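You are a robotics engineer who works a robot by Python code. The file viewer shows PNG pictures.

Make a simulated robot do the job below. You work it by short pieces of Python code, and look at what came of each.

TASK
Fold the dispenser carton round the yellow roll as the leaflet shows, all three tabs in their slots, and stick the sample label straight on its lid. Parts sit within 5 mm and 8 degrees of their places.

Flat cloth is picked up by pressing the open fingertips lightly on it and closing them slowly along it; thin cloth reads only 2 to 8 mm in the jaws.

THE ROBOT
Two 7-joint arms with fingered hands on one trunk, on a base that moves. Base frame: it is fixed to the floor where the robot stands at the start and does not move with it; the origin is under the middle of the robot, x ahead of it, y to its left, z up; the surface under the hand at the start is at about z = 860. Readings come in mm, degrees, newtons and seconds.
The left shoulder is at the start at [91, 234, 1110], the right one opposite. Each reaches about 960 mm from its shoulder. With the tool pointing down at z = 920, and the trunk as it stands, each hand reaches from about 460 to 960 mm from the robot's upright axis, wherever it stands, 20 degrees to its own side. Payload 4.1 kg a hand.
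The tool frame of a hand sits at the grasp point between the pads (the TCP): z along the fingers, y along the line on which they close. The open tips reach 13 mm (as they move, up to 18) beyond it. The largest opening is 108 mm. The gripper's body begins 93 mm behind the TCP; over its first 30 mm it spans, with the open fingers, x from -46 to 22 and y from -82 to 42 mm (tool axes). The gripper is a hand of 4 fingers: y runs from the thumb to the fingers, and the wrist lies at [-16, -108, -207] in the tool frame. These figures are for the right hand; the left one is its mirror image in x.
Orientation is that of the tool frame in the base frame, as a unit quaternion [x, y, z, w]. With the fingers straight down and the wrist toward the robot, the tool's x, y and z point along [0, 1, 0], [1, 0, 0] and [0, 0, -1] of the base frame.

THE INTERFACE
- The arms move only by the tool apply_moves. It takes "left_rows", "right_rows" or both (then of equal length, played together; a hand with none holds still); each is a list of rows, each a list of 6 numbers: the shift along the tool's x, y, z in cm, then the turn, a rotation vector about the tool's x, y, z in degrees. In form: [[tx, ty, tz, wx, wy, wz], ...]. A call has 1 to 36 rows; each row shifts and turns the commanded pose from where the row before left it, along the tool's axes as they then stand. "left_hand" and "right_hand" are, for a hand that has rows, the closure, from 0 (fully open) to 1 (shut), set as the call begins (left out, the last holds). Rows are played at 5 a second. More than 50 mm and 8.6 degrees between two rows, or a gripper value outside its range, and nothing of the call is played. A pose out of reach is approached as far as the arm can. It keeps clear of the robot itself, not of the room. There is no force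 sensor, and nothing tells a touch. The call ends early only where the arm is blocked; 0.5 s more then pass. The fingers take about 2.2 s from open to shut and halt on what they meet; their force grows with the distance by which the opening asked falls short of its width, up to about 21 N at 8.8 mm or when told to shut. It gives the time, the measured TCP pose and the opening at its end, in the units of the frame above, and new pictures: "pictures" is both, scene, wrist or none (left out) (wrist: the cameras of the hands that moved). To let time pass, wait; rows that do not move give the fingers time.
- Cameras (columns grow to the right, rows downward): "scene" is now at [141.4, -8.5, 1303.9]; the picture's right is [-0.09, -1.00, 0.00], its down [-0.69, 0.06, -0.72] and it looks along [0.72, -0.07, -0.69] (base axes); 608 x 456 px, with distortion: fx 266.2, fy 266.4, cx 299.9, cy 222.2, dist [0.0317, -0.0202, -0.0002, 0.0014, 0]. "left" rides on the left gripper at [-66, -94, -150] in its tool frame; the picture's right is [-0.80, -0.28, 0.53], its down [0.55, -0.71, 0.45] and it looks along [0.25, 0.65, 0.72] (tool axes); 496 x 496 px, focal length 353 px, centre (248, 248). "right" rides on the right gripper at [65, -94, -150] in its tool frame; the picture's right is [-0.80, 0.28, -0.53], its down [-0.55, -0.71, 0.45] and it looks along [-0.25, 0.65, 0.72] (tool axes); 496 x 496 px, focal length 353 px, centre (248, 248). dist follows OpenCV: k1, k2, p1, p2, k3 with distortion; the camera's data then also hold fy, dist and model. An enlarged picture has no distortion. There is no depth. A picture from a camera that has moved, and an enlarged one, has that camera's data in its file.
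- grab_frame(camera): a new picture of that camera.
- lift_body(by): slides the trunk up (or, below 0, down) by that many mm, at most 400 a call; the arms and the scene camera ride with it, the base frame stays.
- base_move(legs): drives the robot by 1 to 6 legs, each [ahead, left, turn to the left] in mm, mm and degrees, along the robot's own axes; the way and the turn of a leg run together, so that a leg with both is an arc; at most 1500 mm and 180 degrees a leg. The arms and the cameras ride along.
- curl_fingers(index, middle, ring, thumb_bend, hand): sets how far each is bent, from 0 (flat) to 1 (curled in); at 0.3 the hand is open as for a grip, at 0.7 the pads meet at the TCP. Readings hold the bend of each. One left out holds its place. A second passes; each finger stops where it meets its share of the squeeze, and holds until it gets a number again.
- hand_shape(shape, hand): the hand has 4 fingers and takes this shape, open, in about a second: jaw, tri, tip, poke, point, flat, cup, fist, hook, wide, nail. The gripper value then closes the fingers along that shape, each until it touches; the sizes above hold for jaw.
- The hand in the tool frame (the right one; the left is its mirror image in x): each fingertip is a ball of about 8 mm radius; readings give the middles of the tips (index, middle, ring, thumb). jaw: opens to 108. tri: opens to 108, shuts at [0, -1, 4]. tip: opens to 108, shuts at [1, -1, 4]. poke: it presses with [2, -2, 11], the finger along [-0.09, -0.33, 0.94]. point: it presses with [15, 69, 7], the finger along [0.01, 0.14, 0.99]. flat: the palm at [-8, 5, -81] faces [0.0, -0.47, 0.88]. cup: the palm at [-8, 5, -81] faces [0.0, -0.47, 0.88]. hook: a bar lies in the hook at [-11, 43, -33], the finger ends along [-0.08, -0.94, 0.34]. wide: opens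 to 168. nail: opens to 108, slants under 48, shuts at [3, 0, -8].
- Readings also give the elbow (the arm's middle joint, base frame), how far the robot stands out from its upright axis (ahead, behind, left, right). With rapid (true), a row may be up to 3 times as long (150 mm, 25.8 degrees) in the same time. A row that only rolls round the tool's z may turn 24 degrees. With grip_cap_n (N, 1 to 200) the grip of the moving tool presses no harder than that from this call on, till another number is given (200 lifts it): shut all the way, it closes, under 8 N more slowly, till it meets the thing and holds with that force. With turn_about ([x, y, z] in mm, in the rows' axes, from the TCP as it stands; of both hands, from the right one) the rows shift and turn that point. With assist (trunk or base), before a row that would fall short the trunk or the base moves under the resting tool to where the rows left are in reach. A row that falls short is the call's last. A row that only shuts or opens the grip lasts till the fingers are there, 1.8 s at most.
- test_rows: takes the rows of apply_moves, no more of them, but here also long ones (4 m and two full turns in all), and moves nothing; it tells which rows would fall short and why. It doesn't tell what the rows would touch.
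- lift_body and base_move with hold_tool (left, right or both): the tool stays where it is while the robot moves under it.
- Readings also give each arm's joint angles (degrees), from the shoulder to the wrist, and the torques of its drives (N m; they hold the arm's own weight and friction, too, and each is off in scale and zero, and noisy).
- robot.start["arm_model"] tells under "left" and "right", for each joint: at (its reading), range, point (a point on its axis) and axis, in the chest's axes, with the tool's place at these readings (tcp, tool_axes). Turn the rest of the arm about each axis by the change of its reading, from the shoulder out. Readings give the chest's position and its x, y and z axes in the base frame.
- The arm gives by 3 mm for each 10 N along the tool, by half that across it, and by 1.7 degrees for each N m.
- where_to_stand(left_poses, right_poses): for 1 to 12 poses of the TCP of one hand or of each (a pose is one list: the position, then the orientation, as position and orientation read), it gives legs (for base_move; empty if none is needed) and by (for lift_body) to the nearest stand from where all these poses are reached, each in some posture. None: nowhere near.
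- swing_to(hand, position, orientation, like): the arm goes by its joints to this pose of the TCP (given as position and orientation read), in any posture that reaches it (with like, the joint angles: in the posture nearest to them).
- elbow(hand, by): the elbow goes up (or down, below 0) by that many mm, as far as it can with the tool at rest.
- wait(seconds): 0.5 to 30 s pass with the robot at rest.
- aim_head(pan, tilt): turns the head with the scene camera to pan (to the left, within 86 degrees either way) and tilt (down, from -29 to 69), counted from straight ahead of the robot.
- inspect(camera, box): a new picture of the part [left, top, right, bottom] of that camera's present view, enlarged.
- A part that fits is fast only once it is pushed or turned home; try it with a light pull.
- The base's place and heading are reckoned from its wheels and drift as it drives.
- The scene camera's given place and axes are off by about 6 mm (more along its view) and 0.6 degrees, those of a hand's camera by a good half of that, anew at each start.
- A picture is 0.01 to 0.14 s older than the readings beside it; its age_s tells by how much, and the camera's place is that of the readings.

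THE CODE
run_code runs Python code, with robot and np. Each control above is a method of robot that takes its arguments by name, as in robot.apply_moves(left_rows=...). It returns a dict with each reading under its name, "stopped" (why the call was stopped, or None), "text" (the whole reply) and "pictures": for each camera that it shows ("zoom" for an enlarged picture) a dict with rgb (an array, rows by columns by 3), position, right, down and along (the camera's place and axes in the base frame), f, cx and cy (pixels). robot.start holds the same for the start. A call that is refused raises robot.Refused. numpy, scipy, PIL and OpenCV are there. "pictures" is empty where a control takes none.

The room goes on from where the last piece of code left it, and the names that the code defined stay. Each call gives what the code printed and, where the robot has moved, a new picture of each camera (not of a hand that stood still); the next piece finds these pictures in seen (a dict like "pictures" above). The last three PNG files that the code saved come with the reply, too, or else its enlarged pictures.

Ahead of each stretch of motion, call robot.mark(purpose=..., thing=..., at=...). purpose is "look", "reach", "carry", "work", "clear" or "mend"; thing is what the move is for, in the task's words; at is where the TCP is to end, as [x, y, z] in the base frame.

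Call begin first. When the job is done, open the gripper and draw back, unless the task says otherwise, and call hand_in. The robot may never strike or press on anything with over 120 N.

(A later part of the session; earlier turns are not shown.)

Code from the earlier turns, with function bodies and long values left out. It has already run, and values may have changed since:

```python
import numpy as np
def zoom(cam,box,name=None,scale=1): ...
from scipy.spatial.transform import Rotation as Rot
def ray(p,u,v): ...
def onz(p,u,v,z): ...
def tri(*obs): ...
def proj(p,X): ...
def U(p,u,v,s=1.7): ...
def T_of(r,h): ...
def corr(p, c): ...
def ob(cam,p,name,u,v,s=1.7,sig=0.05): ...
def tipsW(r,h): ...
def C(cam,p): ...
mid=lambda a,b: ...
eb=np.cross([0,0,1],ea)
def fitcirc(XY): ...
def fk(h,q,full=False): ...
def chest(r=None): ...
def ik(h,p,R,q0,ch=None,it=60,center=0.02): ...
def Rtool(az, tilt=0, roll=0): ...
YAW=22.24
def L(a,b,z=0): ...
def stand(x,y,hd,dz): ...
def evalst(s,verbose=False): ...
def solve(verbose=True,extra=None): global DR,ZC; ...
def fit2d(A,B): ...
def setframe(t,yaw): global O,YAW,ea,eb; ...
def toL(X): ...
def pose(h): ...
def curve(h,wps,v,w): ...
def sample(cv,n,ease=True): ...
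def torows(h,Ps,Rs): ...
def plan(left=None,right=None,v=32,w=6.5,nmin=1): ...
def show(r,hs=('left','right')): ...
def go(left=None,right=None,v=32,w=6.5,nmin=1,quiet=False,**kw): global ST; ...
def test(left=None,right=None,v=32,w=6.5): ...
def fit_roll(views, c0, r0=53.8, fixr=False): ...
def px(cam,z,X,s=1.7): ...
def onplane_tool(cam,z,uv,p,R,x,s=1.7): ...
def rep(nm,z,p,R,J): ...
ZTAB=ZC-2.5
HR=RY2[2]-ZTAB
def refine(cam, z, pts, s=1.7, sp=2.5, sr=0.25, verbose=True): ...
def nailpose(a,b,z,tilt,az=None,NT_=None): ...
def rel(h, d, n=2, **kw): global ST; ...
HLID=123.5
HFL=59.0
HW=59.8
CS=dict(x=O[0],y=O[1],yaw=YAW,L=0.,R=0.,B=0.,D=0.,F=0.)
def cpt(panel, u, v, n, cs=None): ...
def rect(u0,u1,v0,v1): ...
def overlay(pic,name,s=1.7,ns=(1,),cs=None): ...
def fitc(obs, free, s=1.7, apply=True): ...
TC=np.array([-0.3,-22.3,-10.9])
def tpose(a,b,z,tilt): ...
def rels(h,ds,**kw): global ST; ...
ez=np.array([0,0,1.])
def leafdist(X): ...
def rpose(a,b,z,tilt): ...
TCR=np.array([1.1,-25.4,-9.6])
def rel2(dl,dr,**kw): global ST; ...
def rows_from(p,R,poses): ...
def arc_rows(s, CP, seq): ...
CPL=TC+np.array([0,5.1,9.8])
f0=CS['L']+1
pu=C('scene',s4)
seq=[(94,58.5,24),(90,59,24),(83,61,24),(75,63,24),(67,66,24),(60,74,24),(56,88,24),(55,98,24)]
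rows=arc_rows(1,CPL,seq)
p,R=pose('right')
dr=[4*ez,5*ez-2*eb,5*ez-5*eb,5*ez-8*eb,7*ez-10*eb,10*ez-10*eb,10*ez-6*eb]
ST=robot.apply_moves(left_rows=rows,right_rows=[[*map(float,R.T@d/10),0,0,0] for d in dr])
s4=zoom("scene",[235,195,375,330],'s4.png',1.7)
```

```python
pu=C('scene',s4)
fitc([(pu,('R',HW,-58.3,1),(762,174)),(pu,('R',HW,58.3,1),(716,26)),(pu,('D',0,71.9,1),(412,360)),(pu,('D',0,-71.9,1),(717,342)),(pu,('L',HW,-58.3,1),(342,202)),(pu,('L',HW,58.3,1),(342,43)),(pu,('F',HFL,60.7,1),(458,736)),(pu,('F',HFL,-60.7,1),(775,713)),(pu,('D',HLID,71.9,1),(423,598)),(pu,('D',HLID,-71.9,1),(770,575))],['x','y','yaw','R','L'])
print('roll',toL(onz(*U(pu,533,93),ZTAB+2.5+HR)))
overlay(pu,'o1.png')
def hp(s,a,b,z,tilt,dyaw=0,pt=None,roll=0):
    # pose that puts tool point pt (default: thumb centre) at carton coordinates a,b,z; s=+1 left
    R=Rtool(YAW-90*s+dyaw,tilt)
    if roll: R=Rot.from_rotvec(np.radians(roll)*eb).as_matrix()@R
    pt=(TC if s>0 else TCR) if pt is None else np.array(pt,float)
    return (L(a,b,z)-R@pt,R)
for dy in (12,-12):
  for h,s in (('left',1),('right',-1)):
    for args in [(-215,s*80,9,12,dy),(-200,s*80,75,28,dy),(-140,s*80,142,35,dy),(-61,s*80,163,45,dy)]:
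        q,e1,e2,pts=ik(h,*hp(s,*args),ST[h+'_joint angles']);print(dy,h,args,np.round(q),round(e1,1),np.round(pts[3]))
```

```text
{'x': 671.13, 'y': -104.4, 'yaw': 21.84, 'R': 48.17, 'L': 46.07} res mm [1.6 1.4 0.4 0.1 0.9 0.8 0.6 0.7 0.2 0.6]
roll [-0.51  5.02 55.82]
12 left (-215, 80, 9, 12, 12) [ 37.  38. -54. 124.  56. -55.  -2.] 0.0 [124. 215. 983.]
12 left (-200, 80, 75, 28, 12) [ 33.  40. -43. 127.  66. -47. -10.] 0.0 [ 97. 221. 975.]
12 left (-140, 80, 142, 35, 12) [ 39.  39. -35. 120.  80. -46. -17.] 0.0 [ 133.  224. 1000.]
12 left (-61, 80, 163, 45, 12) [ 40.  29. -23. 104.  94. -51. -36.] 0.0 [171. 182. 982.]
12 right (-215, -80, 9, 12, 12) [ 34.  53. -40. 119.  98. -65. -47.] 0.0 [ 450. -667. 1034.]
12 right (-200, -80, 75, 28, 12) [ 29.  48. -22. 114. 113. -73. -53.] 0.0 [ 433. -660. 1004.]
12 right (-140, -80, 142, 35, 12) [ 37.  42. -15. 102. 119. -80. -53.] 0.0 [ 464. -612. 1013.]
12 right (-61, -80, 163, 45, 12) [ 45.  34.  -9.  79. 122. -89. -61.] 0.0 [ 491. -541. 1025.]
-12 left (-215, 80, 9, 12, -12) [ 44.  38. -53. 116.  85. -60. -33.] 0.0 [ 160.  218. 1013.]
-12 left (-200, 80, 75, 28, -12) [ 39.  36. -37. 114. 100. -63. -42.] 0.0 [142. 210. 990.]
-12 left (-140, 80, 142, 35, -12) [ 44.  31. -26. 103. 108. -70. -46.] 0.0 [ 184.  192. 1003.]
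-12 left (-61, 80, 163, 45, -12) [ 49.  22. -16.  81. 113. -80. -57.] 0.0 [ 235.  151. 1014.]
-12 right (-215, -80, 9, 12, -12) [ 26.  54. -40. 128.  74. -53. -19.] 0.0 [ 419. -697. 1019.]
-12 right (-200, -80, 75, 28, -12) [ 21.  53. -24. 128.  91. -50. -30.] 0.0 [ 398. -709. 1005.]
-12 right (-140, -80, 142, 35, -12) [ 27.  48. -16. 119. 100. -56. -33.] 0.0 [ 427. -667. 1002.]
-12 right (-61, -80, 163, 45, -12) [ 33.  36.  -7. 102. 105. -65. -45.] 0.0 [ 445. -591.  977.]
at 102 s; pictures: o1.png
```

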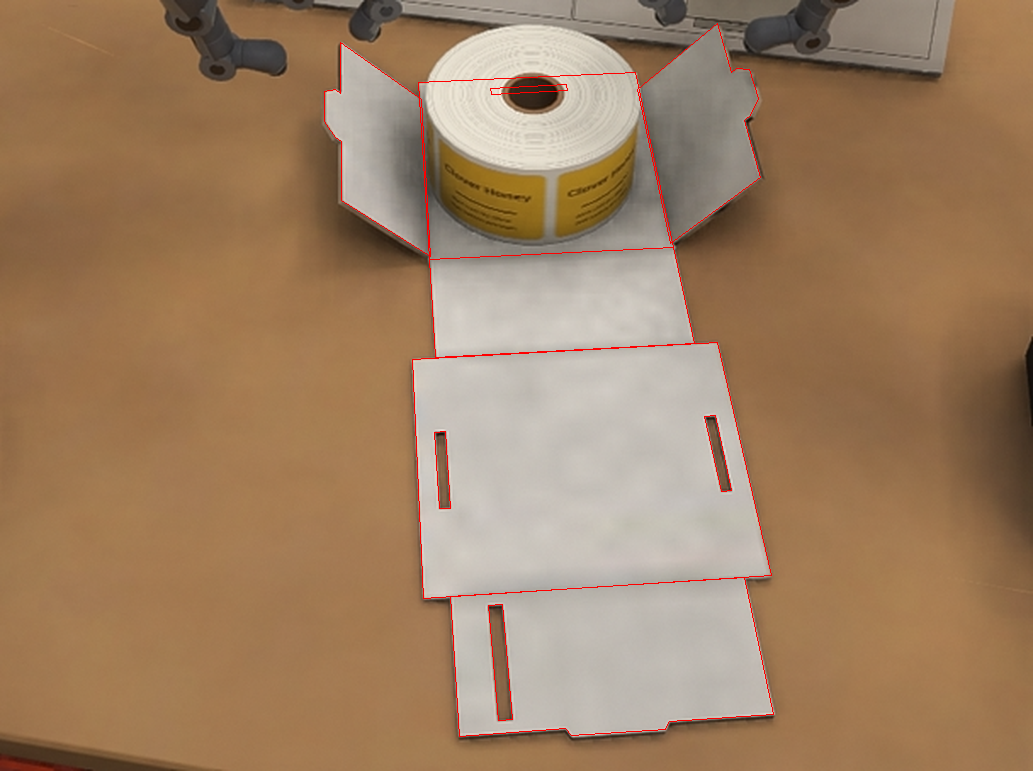

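```python
print(ST['left_bend'],ST['right_bend'])
robot.mark(purpose="reach",thing="lid of the carton",at=[float(x) for x in L(-207,60,4)])
ST=robot.curl_fingers(index=1.0,hand='left')
ST=robot.curl_fingers(index=1.0,hand='right');show(ST);print(ST['left_bend'],ST['right_bend'])
AP=-207.5
wl=[hp(1,-90,122,88,20),hp(1,-185,95,45,14),hp(1,AP,87,19,12)+(14,)]
wr=[hp(-1,-90,-116,88,20),hp(-1,-185,-95,45,13),hp(-1,AP,-87,19,10)+(14,)]
test(left=wl,right=wr,v=28)
r=go(left=wl,right=wr,v=28)
s4=zoom("scene",[250,235,385,325],'s4.png',1.7)
s6=zoom("right",[86,210,326,450],'s6.png',1.7)
s8=zoom("left",[170,210,410,450],'s8.png',1.7)
```

```text
[0.64, 0.93, 0.95, 0.31] [0.65, 0.93, 0.95, 0.29]
t 104.2 stopped: None
left [628.6  -5.1 949. ] L [ -2.54 107.99  87.7 ] open 26.2 fingers q [54.7, 30.8, -32.6, 76.8, 103.1, -70.3, -55.3] elbow [234.3, 186.9, 1059.2]
   tips L [[-7.7, 142.4, 126.0], [6.2, 132.5, 133.2], [24.3, 137.8, 140.1], [-1.4, 135.7, 85.2]] tool [[-5.4, -15.8, -49.0], [8.7, -4.0, -51.5], [26.7, -6.3, -60.0], [0.7, -26.3, -9.0]]
right [ 703.2 -177.2  947.5] L [  2.69 -79.51  86.2 ] open 10.0 fingers q [50.2, 39.9, -26.9, 76.2, 108.5, -76.1, -60.5] elbow [508.5, -553.0, 1063.4]
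   tips L [[-3.2, -94.0, 103.6], [11.4, -104.3, 131.1], [30.0, -111.7, 137.3], [3.8, -106.7, 83.7]] tool [[5.8, -6.2, -21.8], [-8.8, -4.2, -51.1], [-27.5, -8.2, -59.8], [-1.4, -25.8, -8.8]]
[0.93, 0.93, 0.95, 0.28] [0.81, 0.93, 0.95, 0.27]
11 every row is in reach
left fingertips at the last pose, as now bent (base frame): [[442.0, -101.0, 919.0], [459.0, -106.0, 924.0], [474.0, -95.0, 933.0], [447.0, -97.0, 879.0]]
right fingertips at the last pose, as now bent (base frame): [[499.0, -248.0, 896.0], [514.0, -245.0, 925.0], [533.0, -244.0, 933.0], [512.0, -262.0, 879.0]]
t 107.0 stopped: None
left [ 456.1 -123.7  875.5] L [-206.78   62.07   14.2 ] open 42.6 fingers q [38.9, 37.6, -48.8, 121.0, 72.6, -60.4, -19.2] elbow [133.6, 213.7, 991.2]
   tips L [[-212.5, 81.6, 73.6], [-198.0, 76.9, 63.7], [-179.9, 81.0, 71.4], [-206.1, 89.7, 17.4]] tool [[-5.9, -6.5, -62.2], [8.7, -4.0, -51.5], [26.7, -6.3, -60.0], [0.7, -26.3, -9.0]]
right [ 501.4 -237.2  874.6] L [-206.95  -60.13   13.3 ] open 38.9 fingers q [29.8, 52.4, -36.3, 124.2, 86.3, -63.6, -32.5] elbow [431.1, -679.1, 1018.6]
   tips L [[-212.5, -78.3, 70.8], [-198.2, -73.0, 62.9], [-179.5, -78.4, 70.8], [-205.5, -87.1, 17.6]] tool [[5.5, -8.1, -59.8], [-8.8, -4.2, -51.1], [-27.5, -8.2, -59.8], [-1.4, -25.8, -8.8]]
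   err left [ 0.71 -0.63  1.23] [-0.29  0.04  0.06] rows 11
   err right [-0.58 -0.03 -0.66] [-0.16 -0.09  0.03] rows 11
at 107 s; pictures: scene, right, left, s4.png, s6.png, s8.png
```

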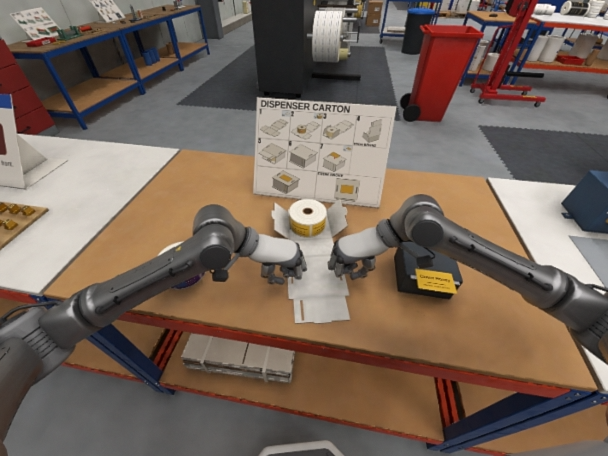

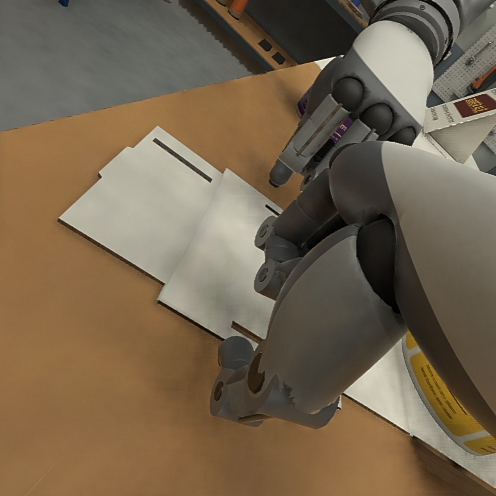

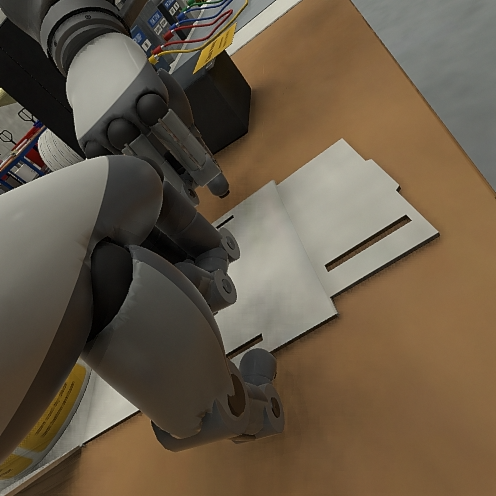

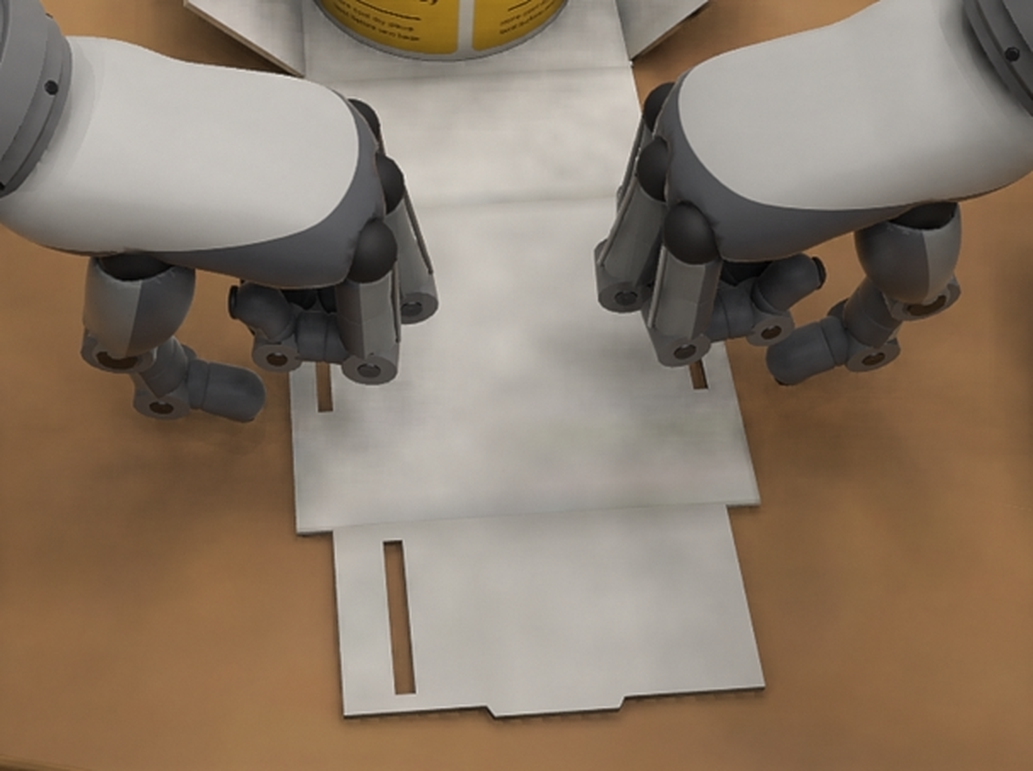

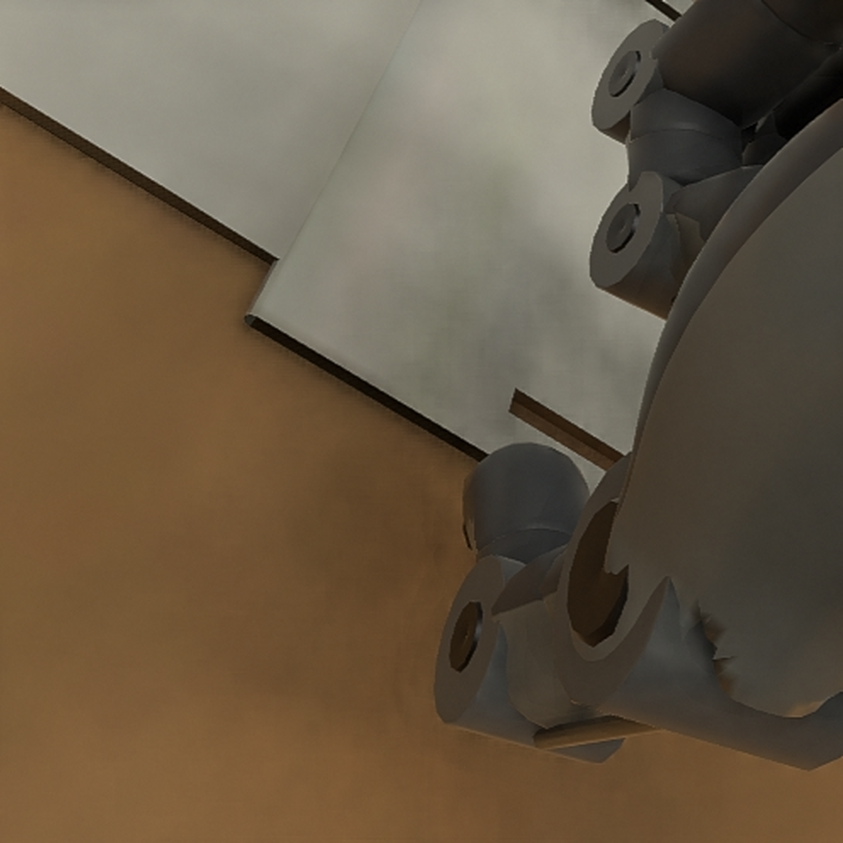

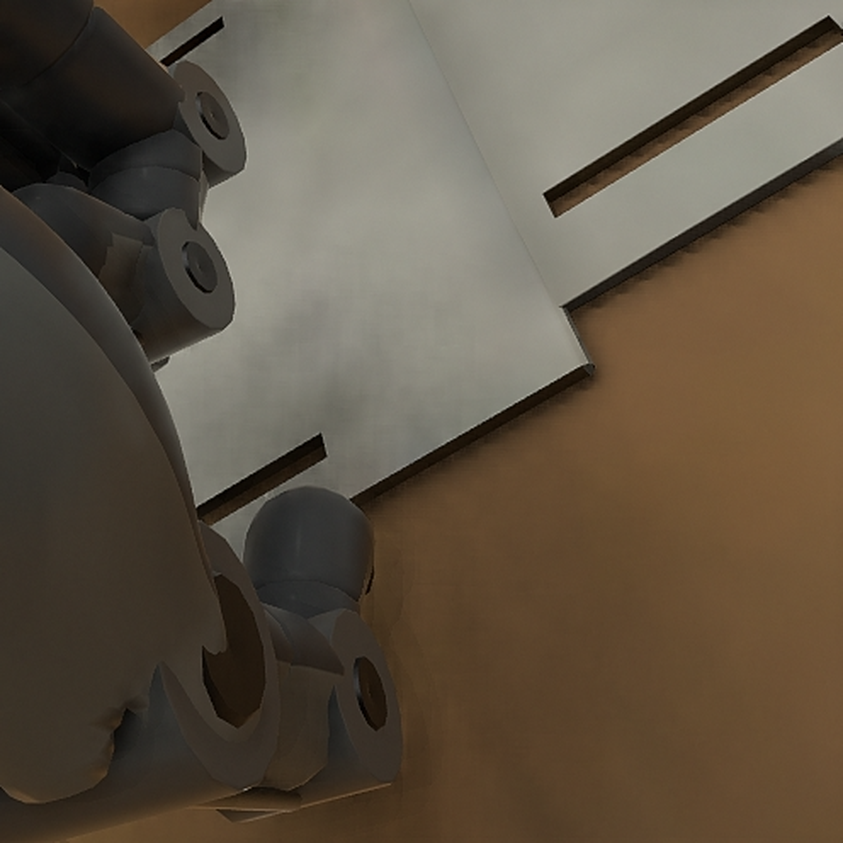

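```python
import inspect as _i
print(np.round(toL(tipsW(ST,'left')),1),np.round(toL(tipsW(ST,'right')),1))
for nm,cam,pic,uv,cam2,pic2,uv2 in [('Ltip','scene',s4,(240,393),'left',s8,(309,550)),('LIP','scene',s4,(161,405),'left',s8,(369,692)),('Rtip','scene',s4,(793,355),'right',s6,(526,505)),('RIP','scene',s4,(874,356),'right',s6,(466,636))]:
    X,e=tri(U(C(cam,pic),*uv),U(C(cam2,pic2),*uv2))
    h='left' if nm[0]=='L' else 'right'
    p,R=pose(h)
    print(nm,np.round(toL(X),1),np.round(e,1),'tool',np.round(R.T@(X-p),1))
sc=zoom('scene',[150,150,470,390],'a.png',1.7)
zl=zoom('left',[60,150,400,490],'b.png',1.7)
zr=zoom('right',[100,150,440,490],'c.png',1.7)
```

```text
[[-212.5   81.6   73.6]
 [-198.    76.9   63.7]
 [-179.9   81.    71.4]
 [-206.1   89.7   17.4]] [[-212.5  -78.3   70.8]
 [-198.2  -73.    62.9]
 [-179.5  -78.4   70.8]
 [-205.5  -87.1   17.6]]
Ltip [-205.8   87.6   18. ] [0.3 0.3] tool [  1.  -24.2  -9.1]
LIP [-212.7  111.9   24.4] [0.2 0.2] tool [ -5.9 -46.5 -20.6]
Rtip [-206.5  -88.6   19.8] [1.2 1.2] tool [ -0.4 -27.  -11.3]
RIP [-213.1 -112.1   26.4] [1.2 1.2] tool [  6.1 -48.9 -21.8]
at 107 s; pictures: a.png, b.png, c.png
```

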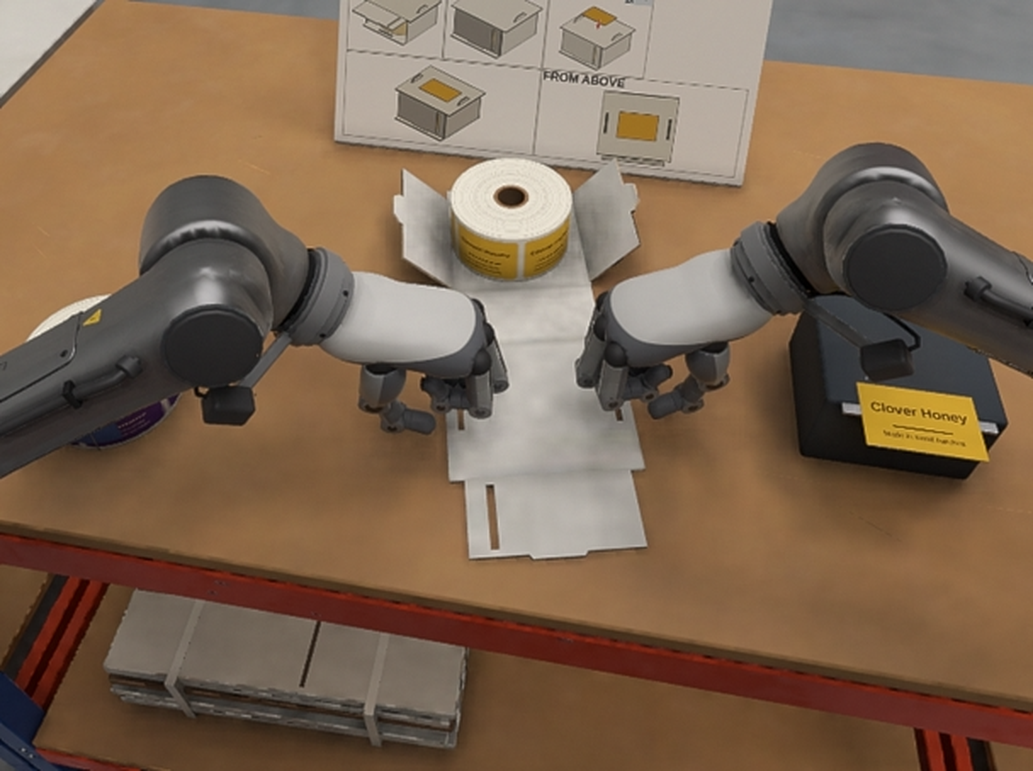

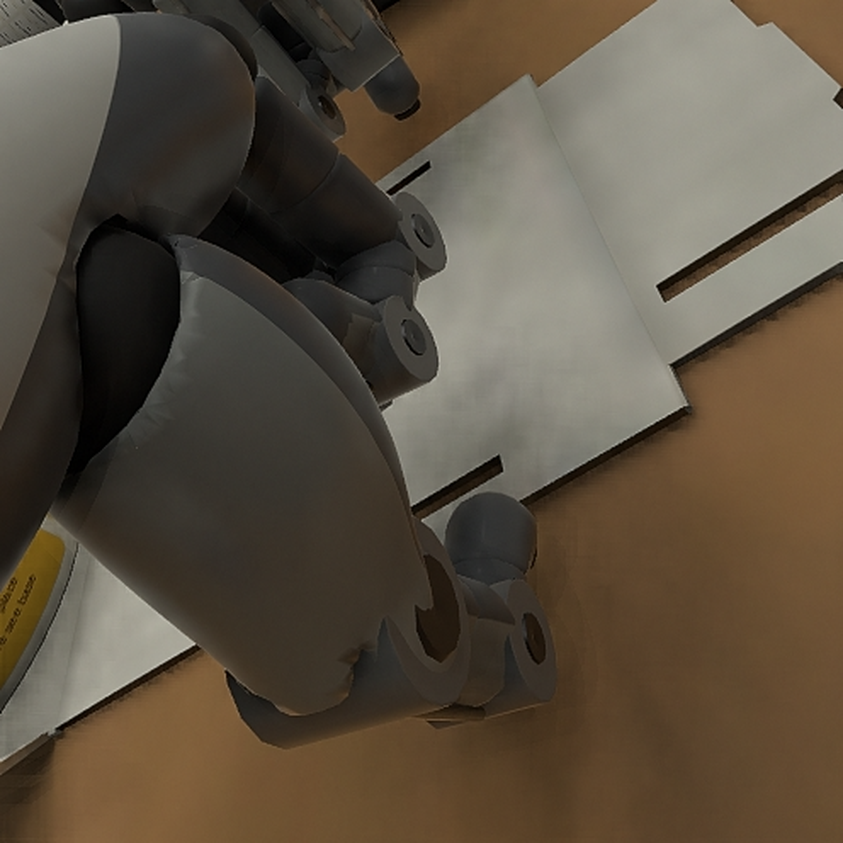

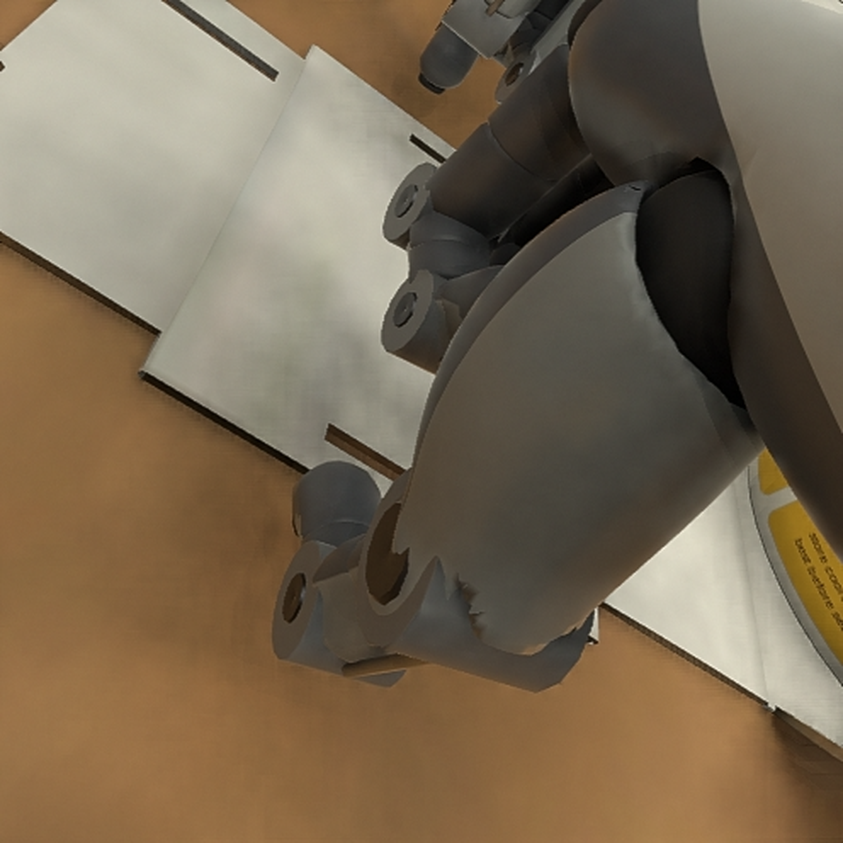

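```python
def zat(cam,X,half,name,scale=1.7):
    g=robot.grab_frame(camera=cam)['pictures'][cam]
    uv=proj(g,[X])[0] if np.ndim(proj(g,[X]))==2 else proj(g,[X])
    W,H=g['rgb'].shape[1],g['rgb'].shape[0]
    l=int(np.clip(uv[0]-half,0,W-2*half));t=int(np.clip(uv[1]-half,0,H-2*half))
    return zoom(cam,[l,t,l+2*half,t+2*half],name,scale)
z1=zat('left',L(-206,-85,14),42,'a.png')
z2=zat('right',L(-206,85,14),42,'b.png')
z3=zat('scene',L(-206,90,14),40,'c.png')
print(z1['rgb'].shape,z3['rgb'].shape)
```

```text
(496, 496, 3) (454, 608, 3)
at 107 s; pictures: a.png, b.png, c.png
```

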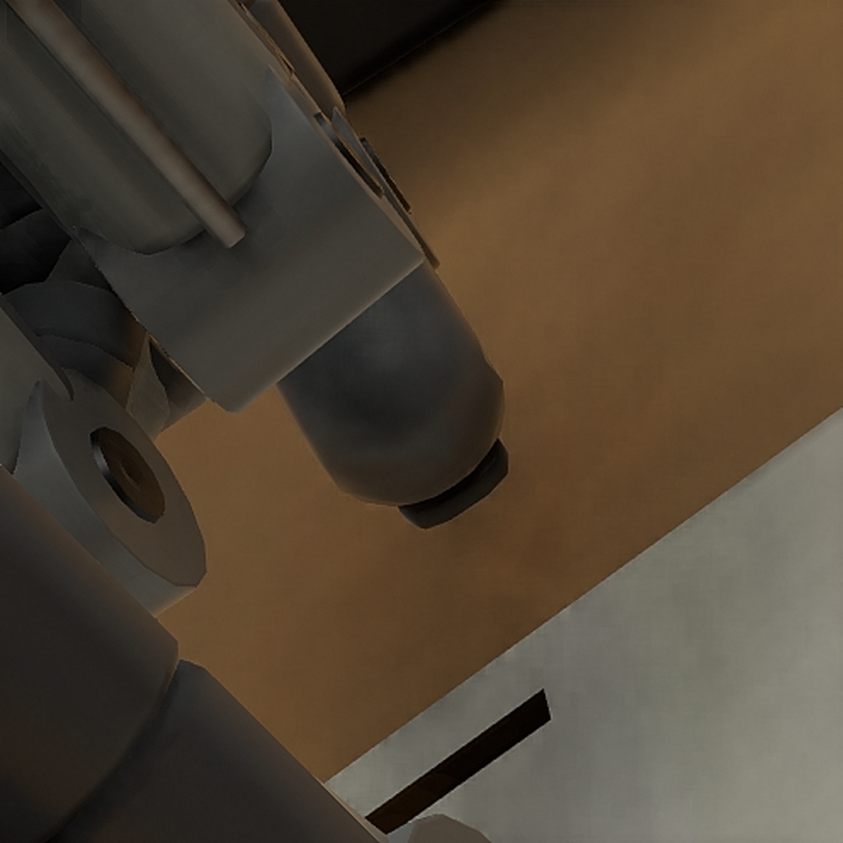

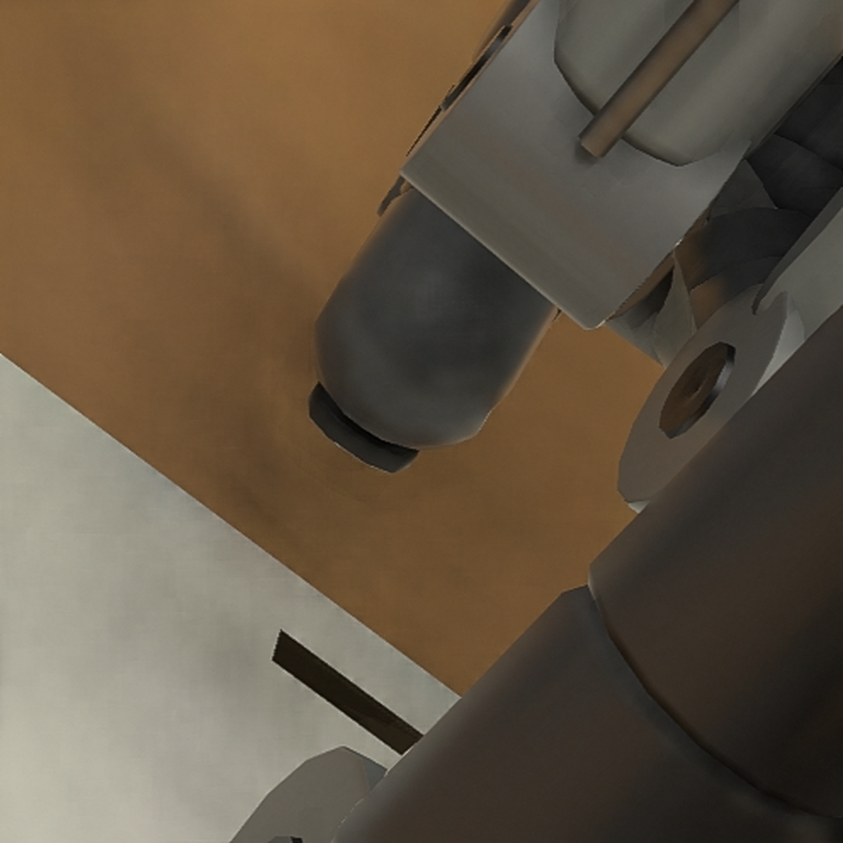

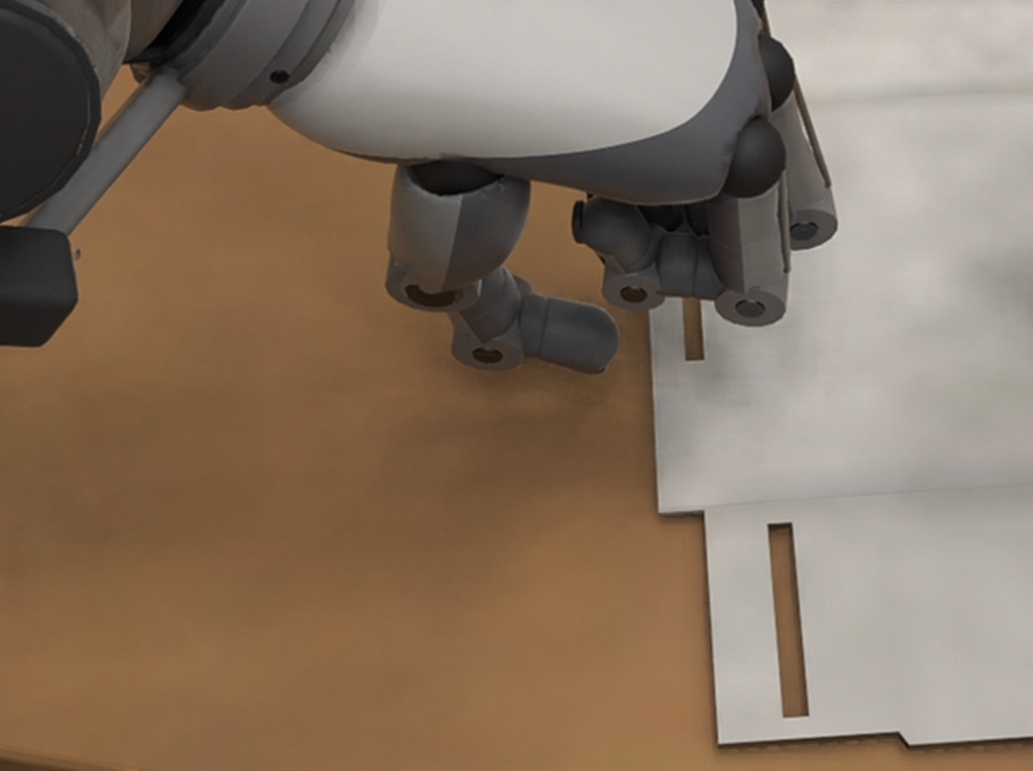

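```python
XR,e=tri(U(C('left',z1),408,408),U(C('right',zr),337,505),U(C('scene',sc),661,409));print(toL(XR),e)
print(toL(tri(U(C('left',z1),408,408),U(C('scene',sc),661,409))[0]),toL(tri(U(C('left',z1),408,408),U(C('right',zr),337,505))[0]))
XL,e=tri(U(C('right',z2),412,350),U(C('left',zl),491,537),U(C('scene',z3),590,338));print(toL(XL),e)
print(toL(tri(U(C('left',zl),491,537),U(C('scene',z3),590,338))[0]),toL(tri(U(C('right',z2),412,350),U(C('left',zl),491,537))[0]))
for h,X in (('left',XL),('right',XR)):
    p,R=pose(h);print(h,R.T@(X-p))
# lid corners
print('L corner',toL(tri(U(C('left',zl),690,408),U(C('scene',z3),659,512))[0]))
print('R corner',toL(tri(U(C('right',zr),140,374),U(C('scene',sc),646,468))[0]),toL(tri(U(C('left',zl),530,74),U(C('scene',sc),646,468))[0]))
print('L corner2',toL(tri(U(C('right',zr),314,45),U(C('scene',z3),659,512))[0]))
print(toL(cpt('D',HLID,71.9,1)))
```

```text
[-206.12  -88.56   17.44] [1.1580892257397557, 1.190442971965376, 1.6167624616382124]
[-204.72  -90.64   15.56] [-206.18  -86.96   16.9 ]
[-206.34   87.07   17.33] [1.22111104527699, 0.6166680831598481, 0.7318737259373257]
[-205.36   86.83   16.88] [-206.62   87.37   17.13]
left [  0.45 -23.76  -8.37]
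right [ -0.81 -27.3   -8.93]
L corner [-245.38   71.82    0.78]
R corner [-246.67  -72.69    2.43] [-245.53  -72.45    0.93]
L corner2 [-246.58   71.64    2.06]
[-245.8   71.9    2.5]
at 107 s; pictures: none, as the robot has not moved
```

```python
robot.mark(purpose='reach',thing='carton lid',at=[float(x) for x in hp(1,AP,81,8.5,12)[0]])
r=go(left=[hp(1,AP,82.5,12,12),hp(1,AP,81.5,8.5,12)],right=[hp(-1,AP,-82,12,10),hp(-1,AP,-80.8,8.3,10)],v=5,nmin=3)
z1=zat('left',L(-206,-80,6),42,'a.png')
z2=zat('right',L(-206,80,6),42,'b.png')
sc=zoom('scene',[225,250,385,310],'c.png',1.7)
```

```text
t 108.0 stopped: None
left [ 457.9 -126.6  865.4] L [-206.19   58.71    4.1 ] open 41.6 fingers q [38.8, 36.7, -49.8, 119.8, 71.6, -60.2, -19.6] elbow [137.6, 209.6, 983.6]
   tips L [[-211.8, 77.5, 63.8], [-197.3, 72.9, 53.7], [-179.3, 76.9, 61.5], [-205.3, 85.1, 8.1]] tool [[-5.9, -6.5, -62.2], [8.7, -4.0, -51.5], [26.7, -6.3, -60.0], [0.9, -25.1, -9.2]]
right [ 499.6 -230.   864.4] L [-205.94  -52.78    3.1 ] open 42.1 fingers q [29.5, 51.2, -37.5, 123.4, 84.8, -63.2, -32.7] elbow [430.6, -673.0, 1015.3]
   tips L [[-212.8, -69.5, 62.7], [-197.2, -65.6, 52.7], [-178.5, -71.0, 60.6], [-204.5, -79.7, 7.4]] tool [[6.8, -6.3, -61.6], [-8.8, -4.2, -51.1], [-27.5, -8.2, -59.8], [-1.4, -25.8, -8.8]]
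   err left [0.46 1.58 1.63] [0.35 0.4  0.03] rows 3
   err right [-0.07  1.41 -0.16] [-0.16 -0.09  0.03] rows 3
at 108 s; pictures: scene, right, left, a.png, b.png, c.png
```

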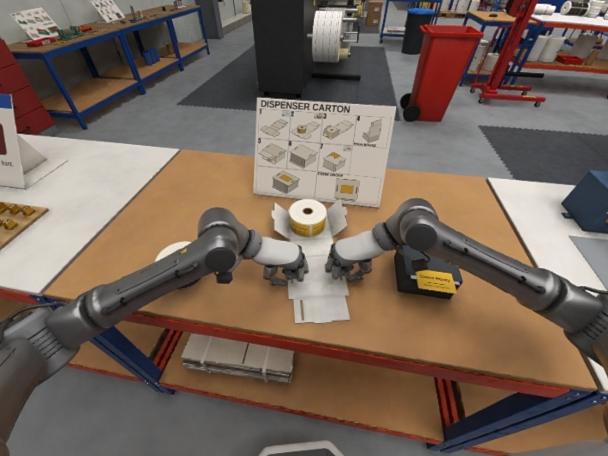

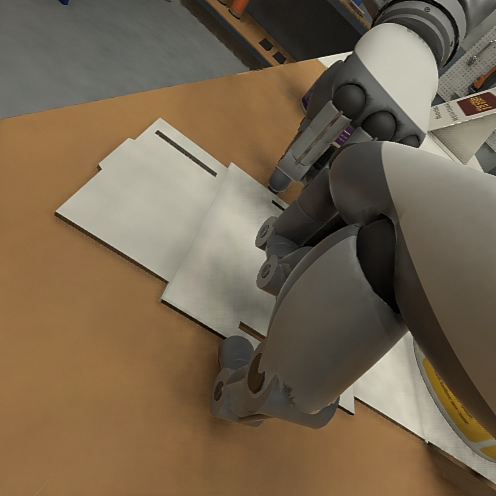

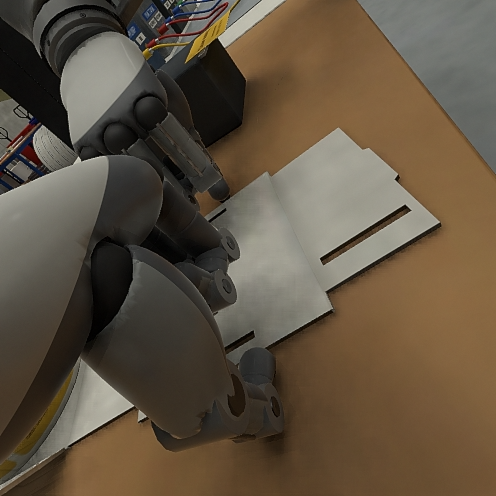

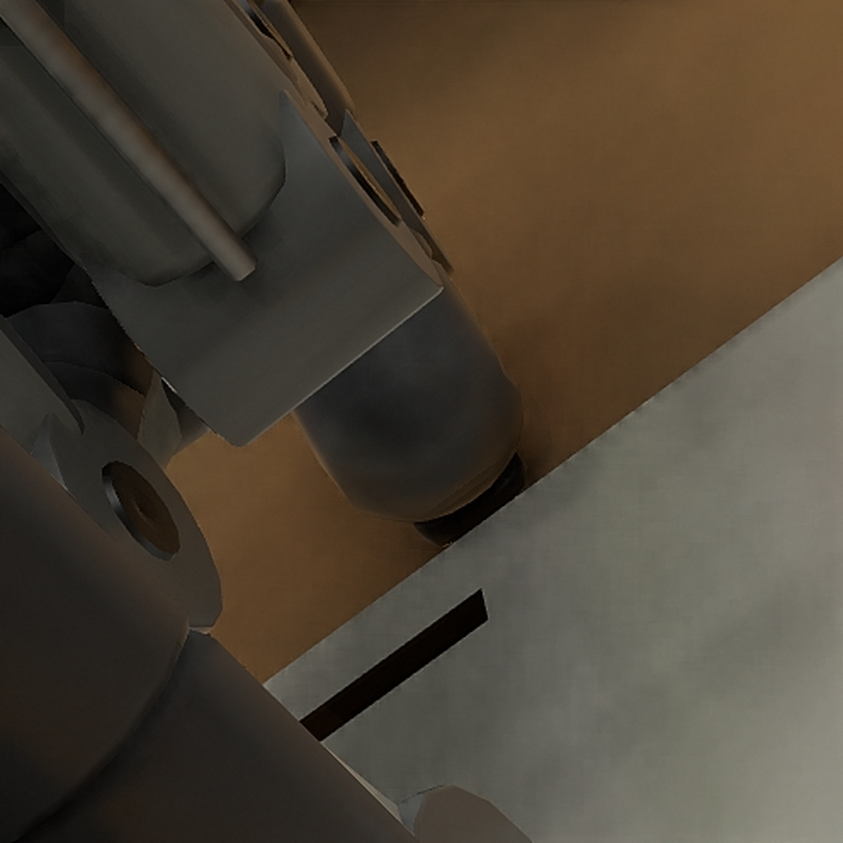

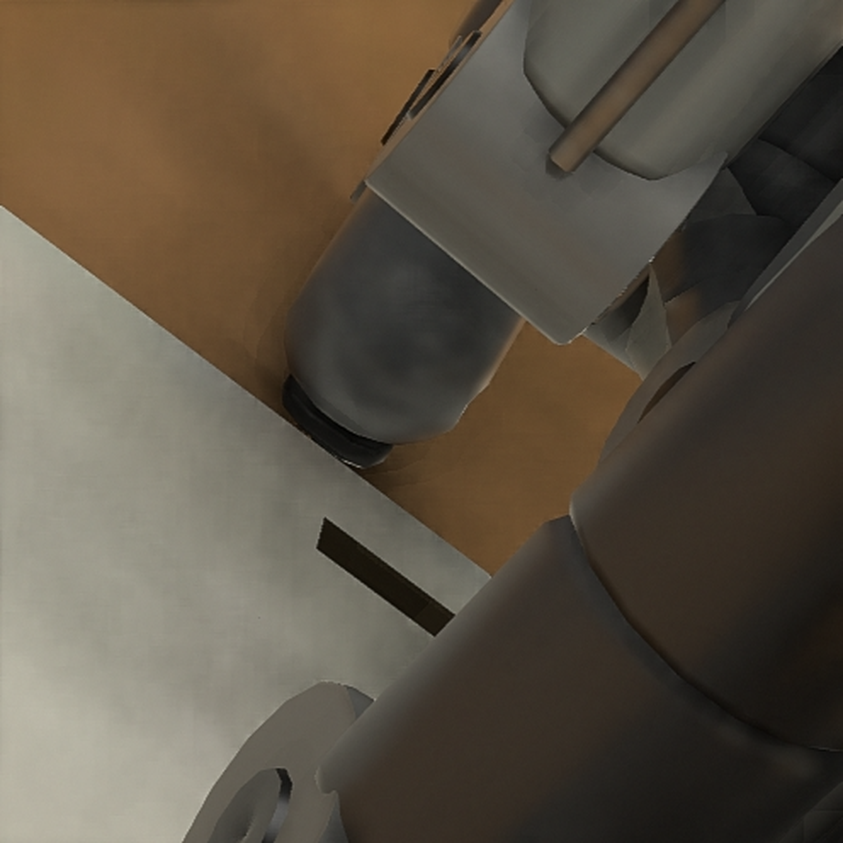

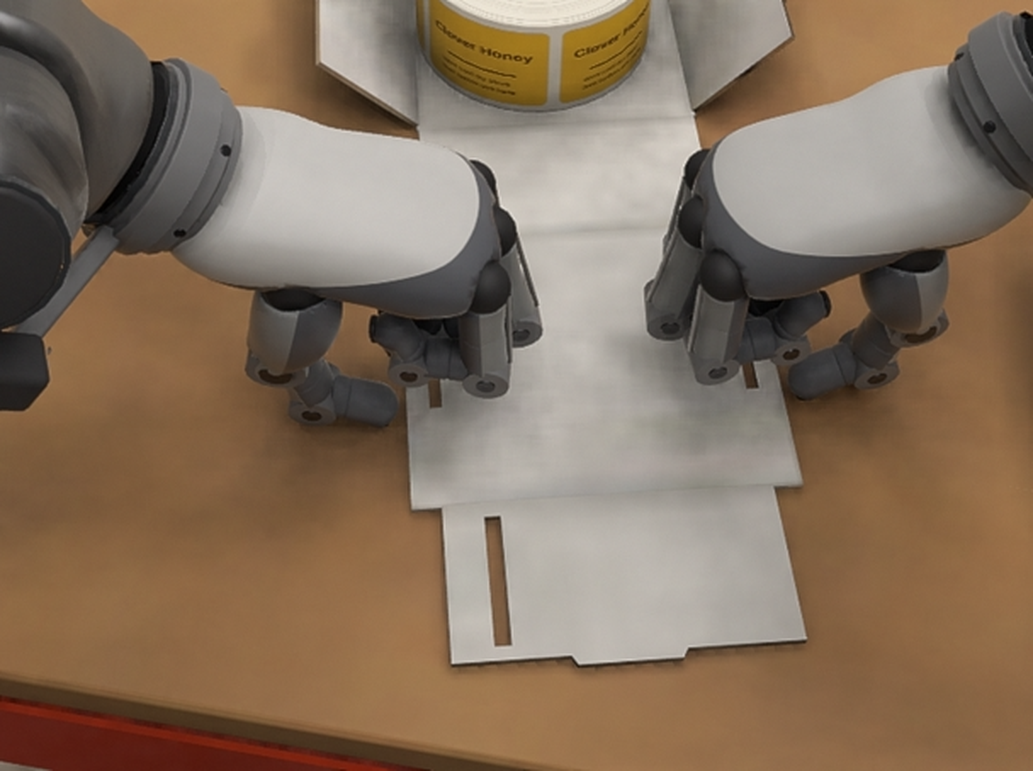

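```python
zl=zat('left',L(-206,82,6),50,'a.png')
zr=zat('right',L(-206,-80,6),50,'b.png')
print(toL(tri(U(C('left',z1),425,418),U(C('scene',sc),808,379))[0]))
print(toL(tri(U(C('right',z2),384,342),U(C('scene',sc),378,406))[0]))
print(ST['left_joint torques'],ST['right_joint torques'])
```

```text
[-206.21  -81.51    8.08]
[-207.59   82.46    8.55]
[16.31, 2.11, 8.74, 4.9, -0.65, 0.81, 0.05] [13.85, 9.2, 9.15, 5.5, -0.33, 0.8, -0.11]
at 108 s; pictures: a.png, b.png
```

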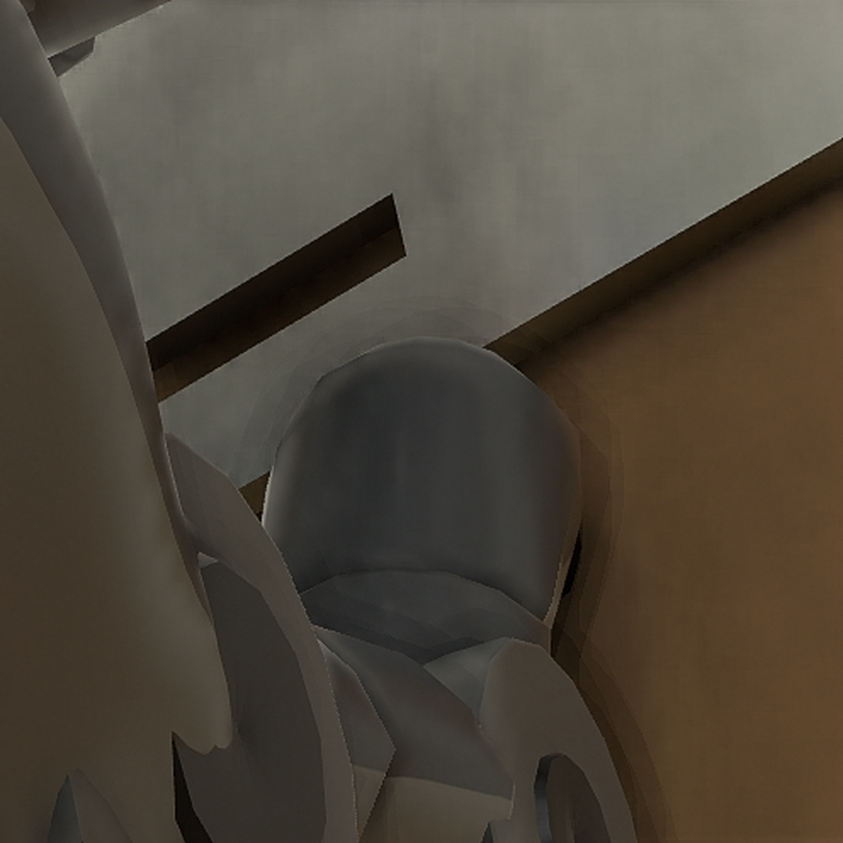

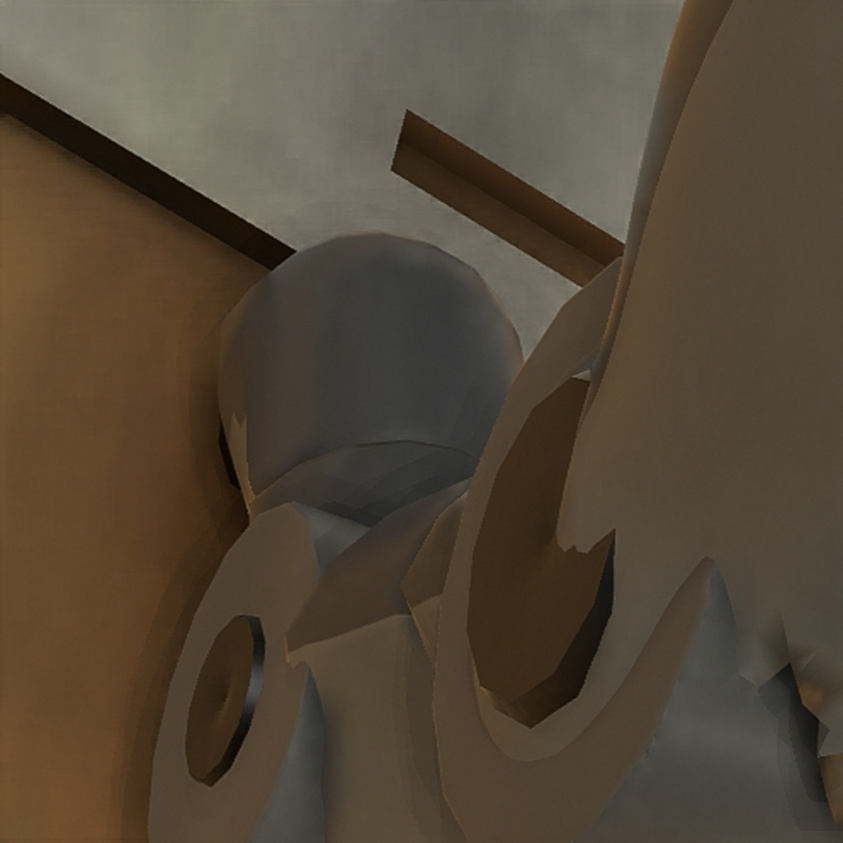

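```python
robot.mark(purpose='reach',thing='carton lid',at=[float(x) for x in pose('left')[0]-9*eb])
dl=[-eb*x for x in (3.0,2.2,2.0,1.9,0)]
dr=[eb*x-ez*z for x,z in ((3.6,0.3),(2.6,0),(2.3,0),(2.2,0),(0,0))]
r=rel2(dl,dr)
print(ST['left_joint torques'],ST['right_joint torques'])
z1=zat('left',L(-206,-76,6),42,'a.png')
z2=zat('right',L(-206,76,6),42,'b.png')
sc=zoom('scene',[225,250,385,310],'c.png',1.7)
```

```text
t 109.1 stopped: None
left [ 459.3 -132.8  865.8] L [-207.19   52.44    4.5 ] open 42.9 fingers q [39.3, 35.8, -50.2, 119.5, 70.5, -60.5, -18.6] elbow [143.1, 206.2, 983.8]
   tips L [[-213.1, 71.0, 64.2], [-198.5, 66.5, 54.2], [-180.5, 70.6, 62.0], [-206.5, 80.2, 7.7]] tool [[-5.9, -6.5, -62.2], [8.7, -4.0, -51.5], [26.7, -6.3, -60.0], [0.9, -26.6, -8.6]]
right [ 496.9 -225.7  867.8] L [-206.85  -47.78    6.5 ] open 43.7 fingers q [30.2, 50.3, -38.1, 123.5, 83.6, -63.3, -31.2] elbow [432.2, -665.6, 1010.4]
   tips L [[-213.9, -64.4, 66.1], [-198.2, -60.7, 56.2], [-179.6, -66.2, 64.1], [-206.1, -77.1, 9.3]] tool [[6.8, -6.3, -61.6], [-8.8, -4.2, -51.1], [-27.5, -8.2, -59.8], [-0.9, -28.4, -7.7]]
[16.64, -0.77, 7.69, 5.91, -0.5, 1.52, -0.02] [14.89, 5.46, 8.33, 6.8, 0.25, 1.93, -0.19]
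at 109 s; pictures: scene, right, left, a.png, b.png, c.png
```

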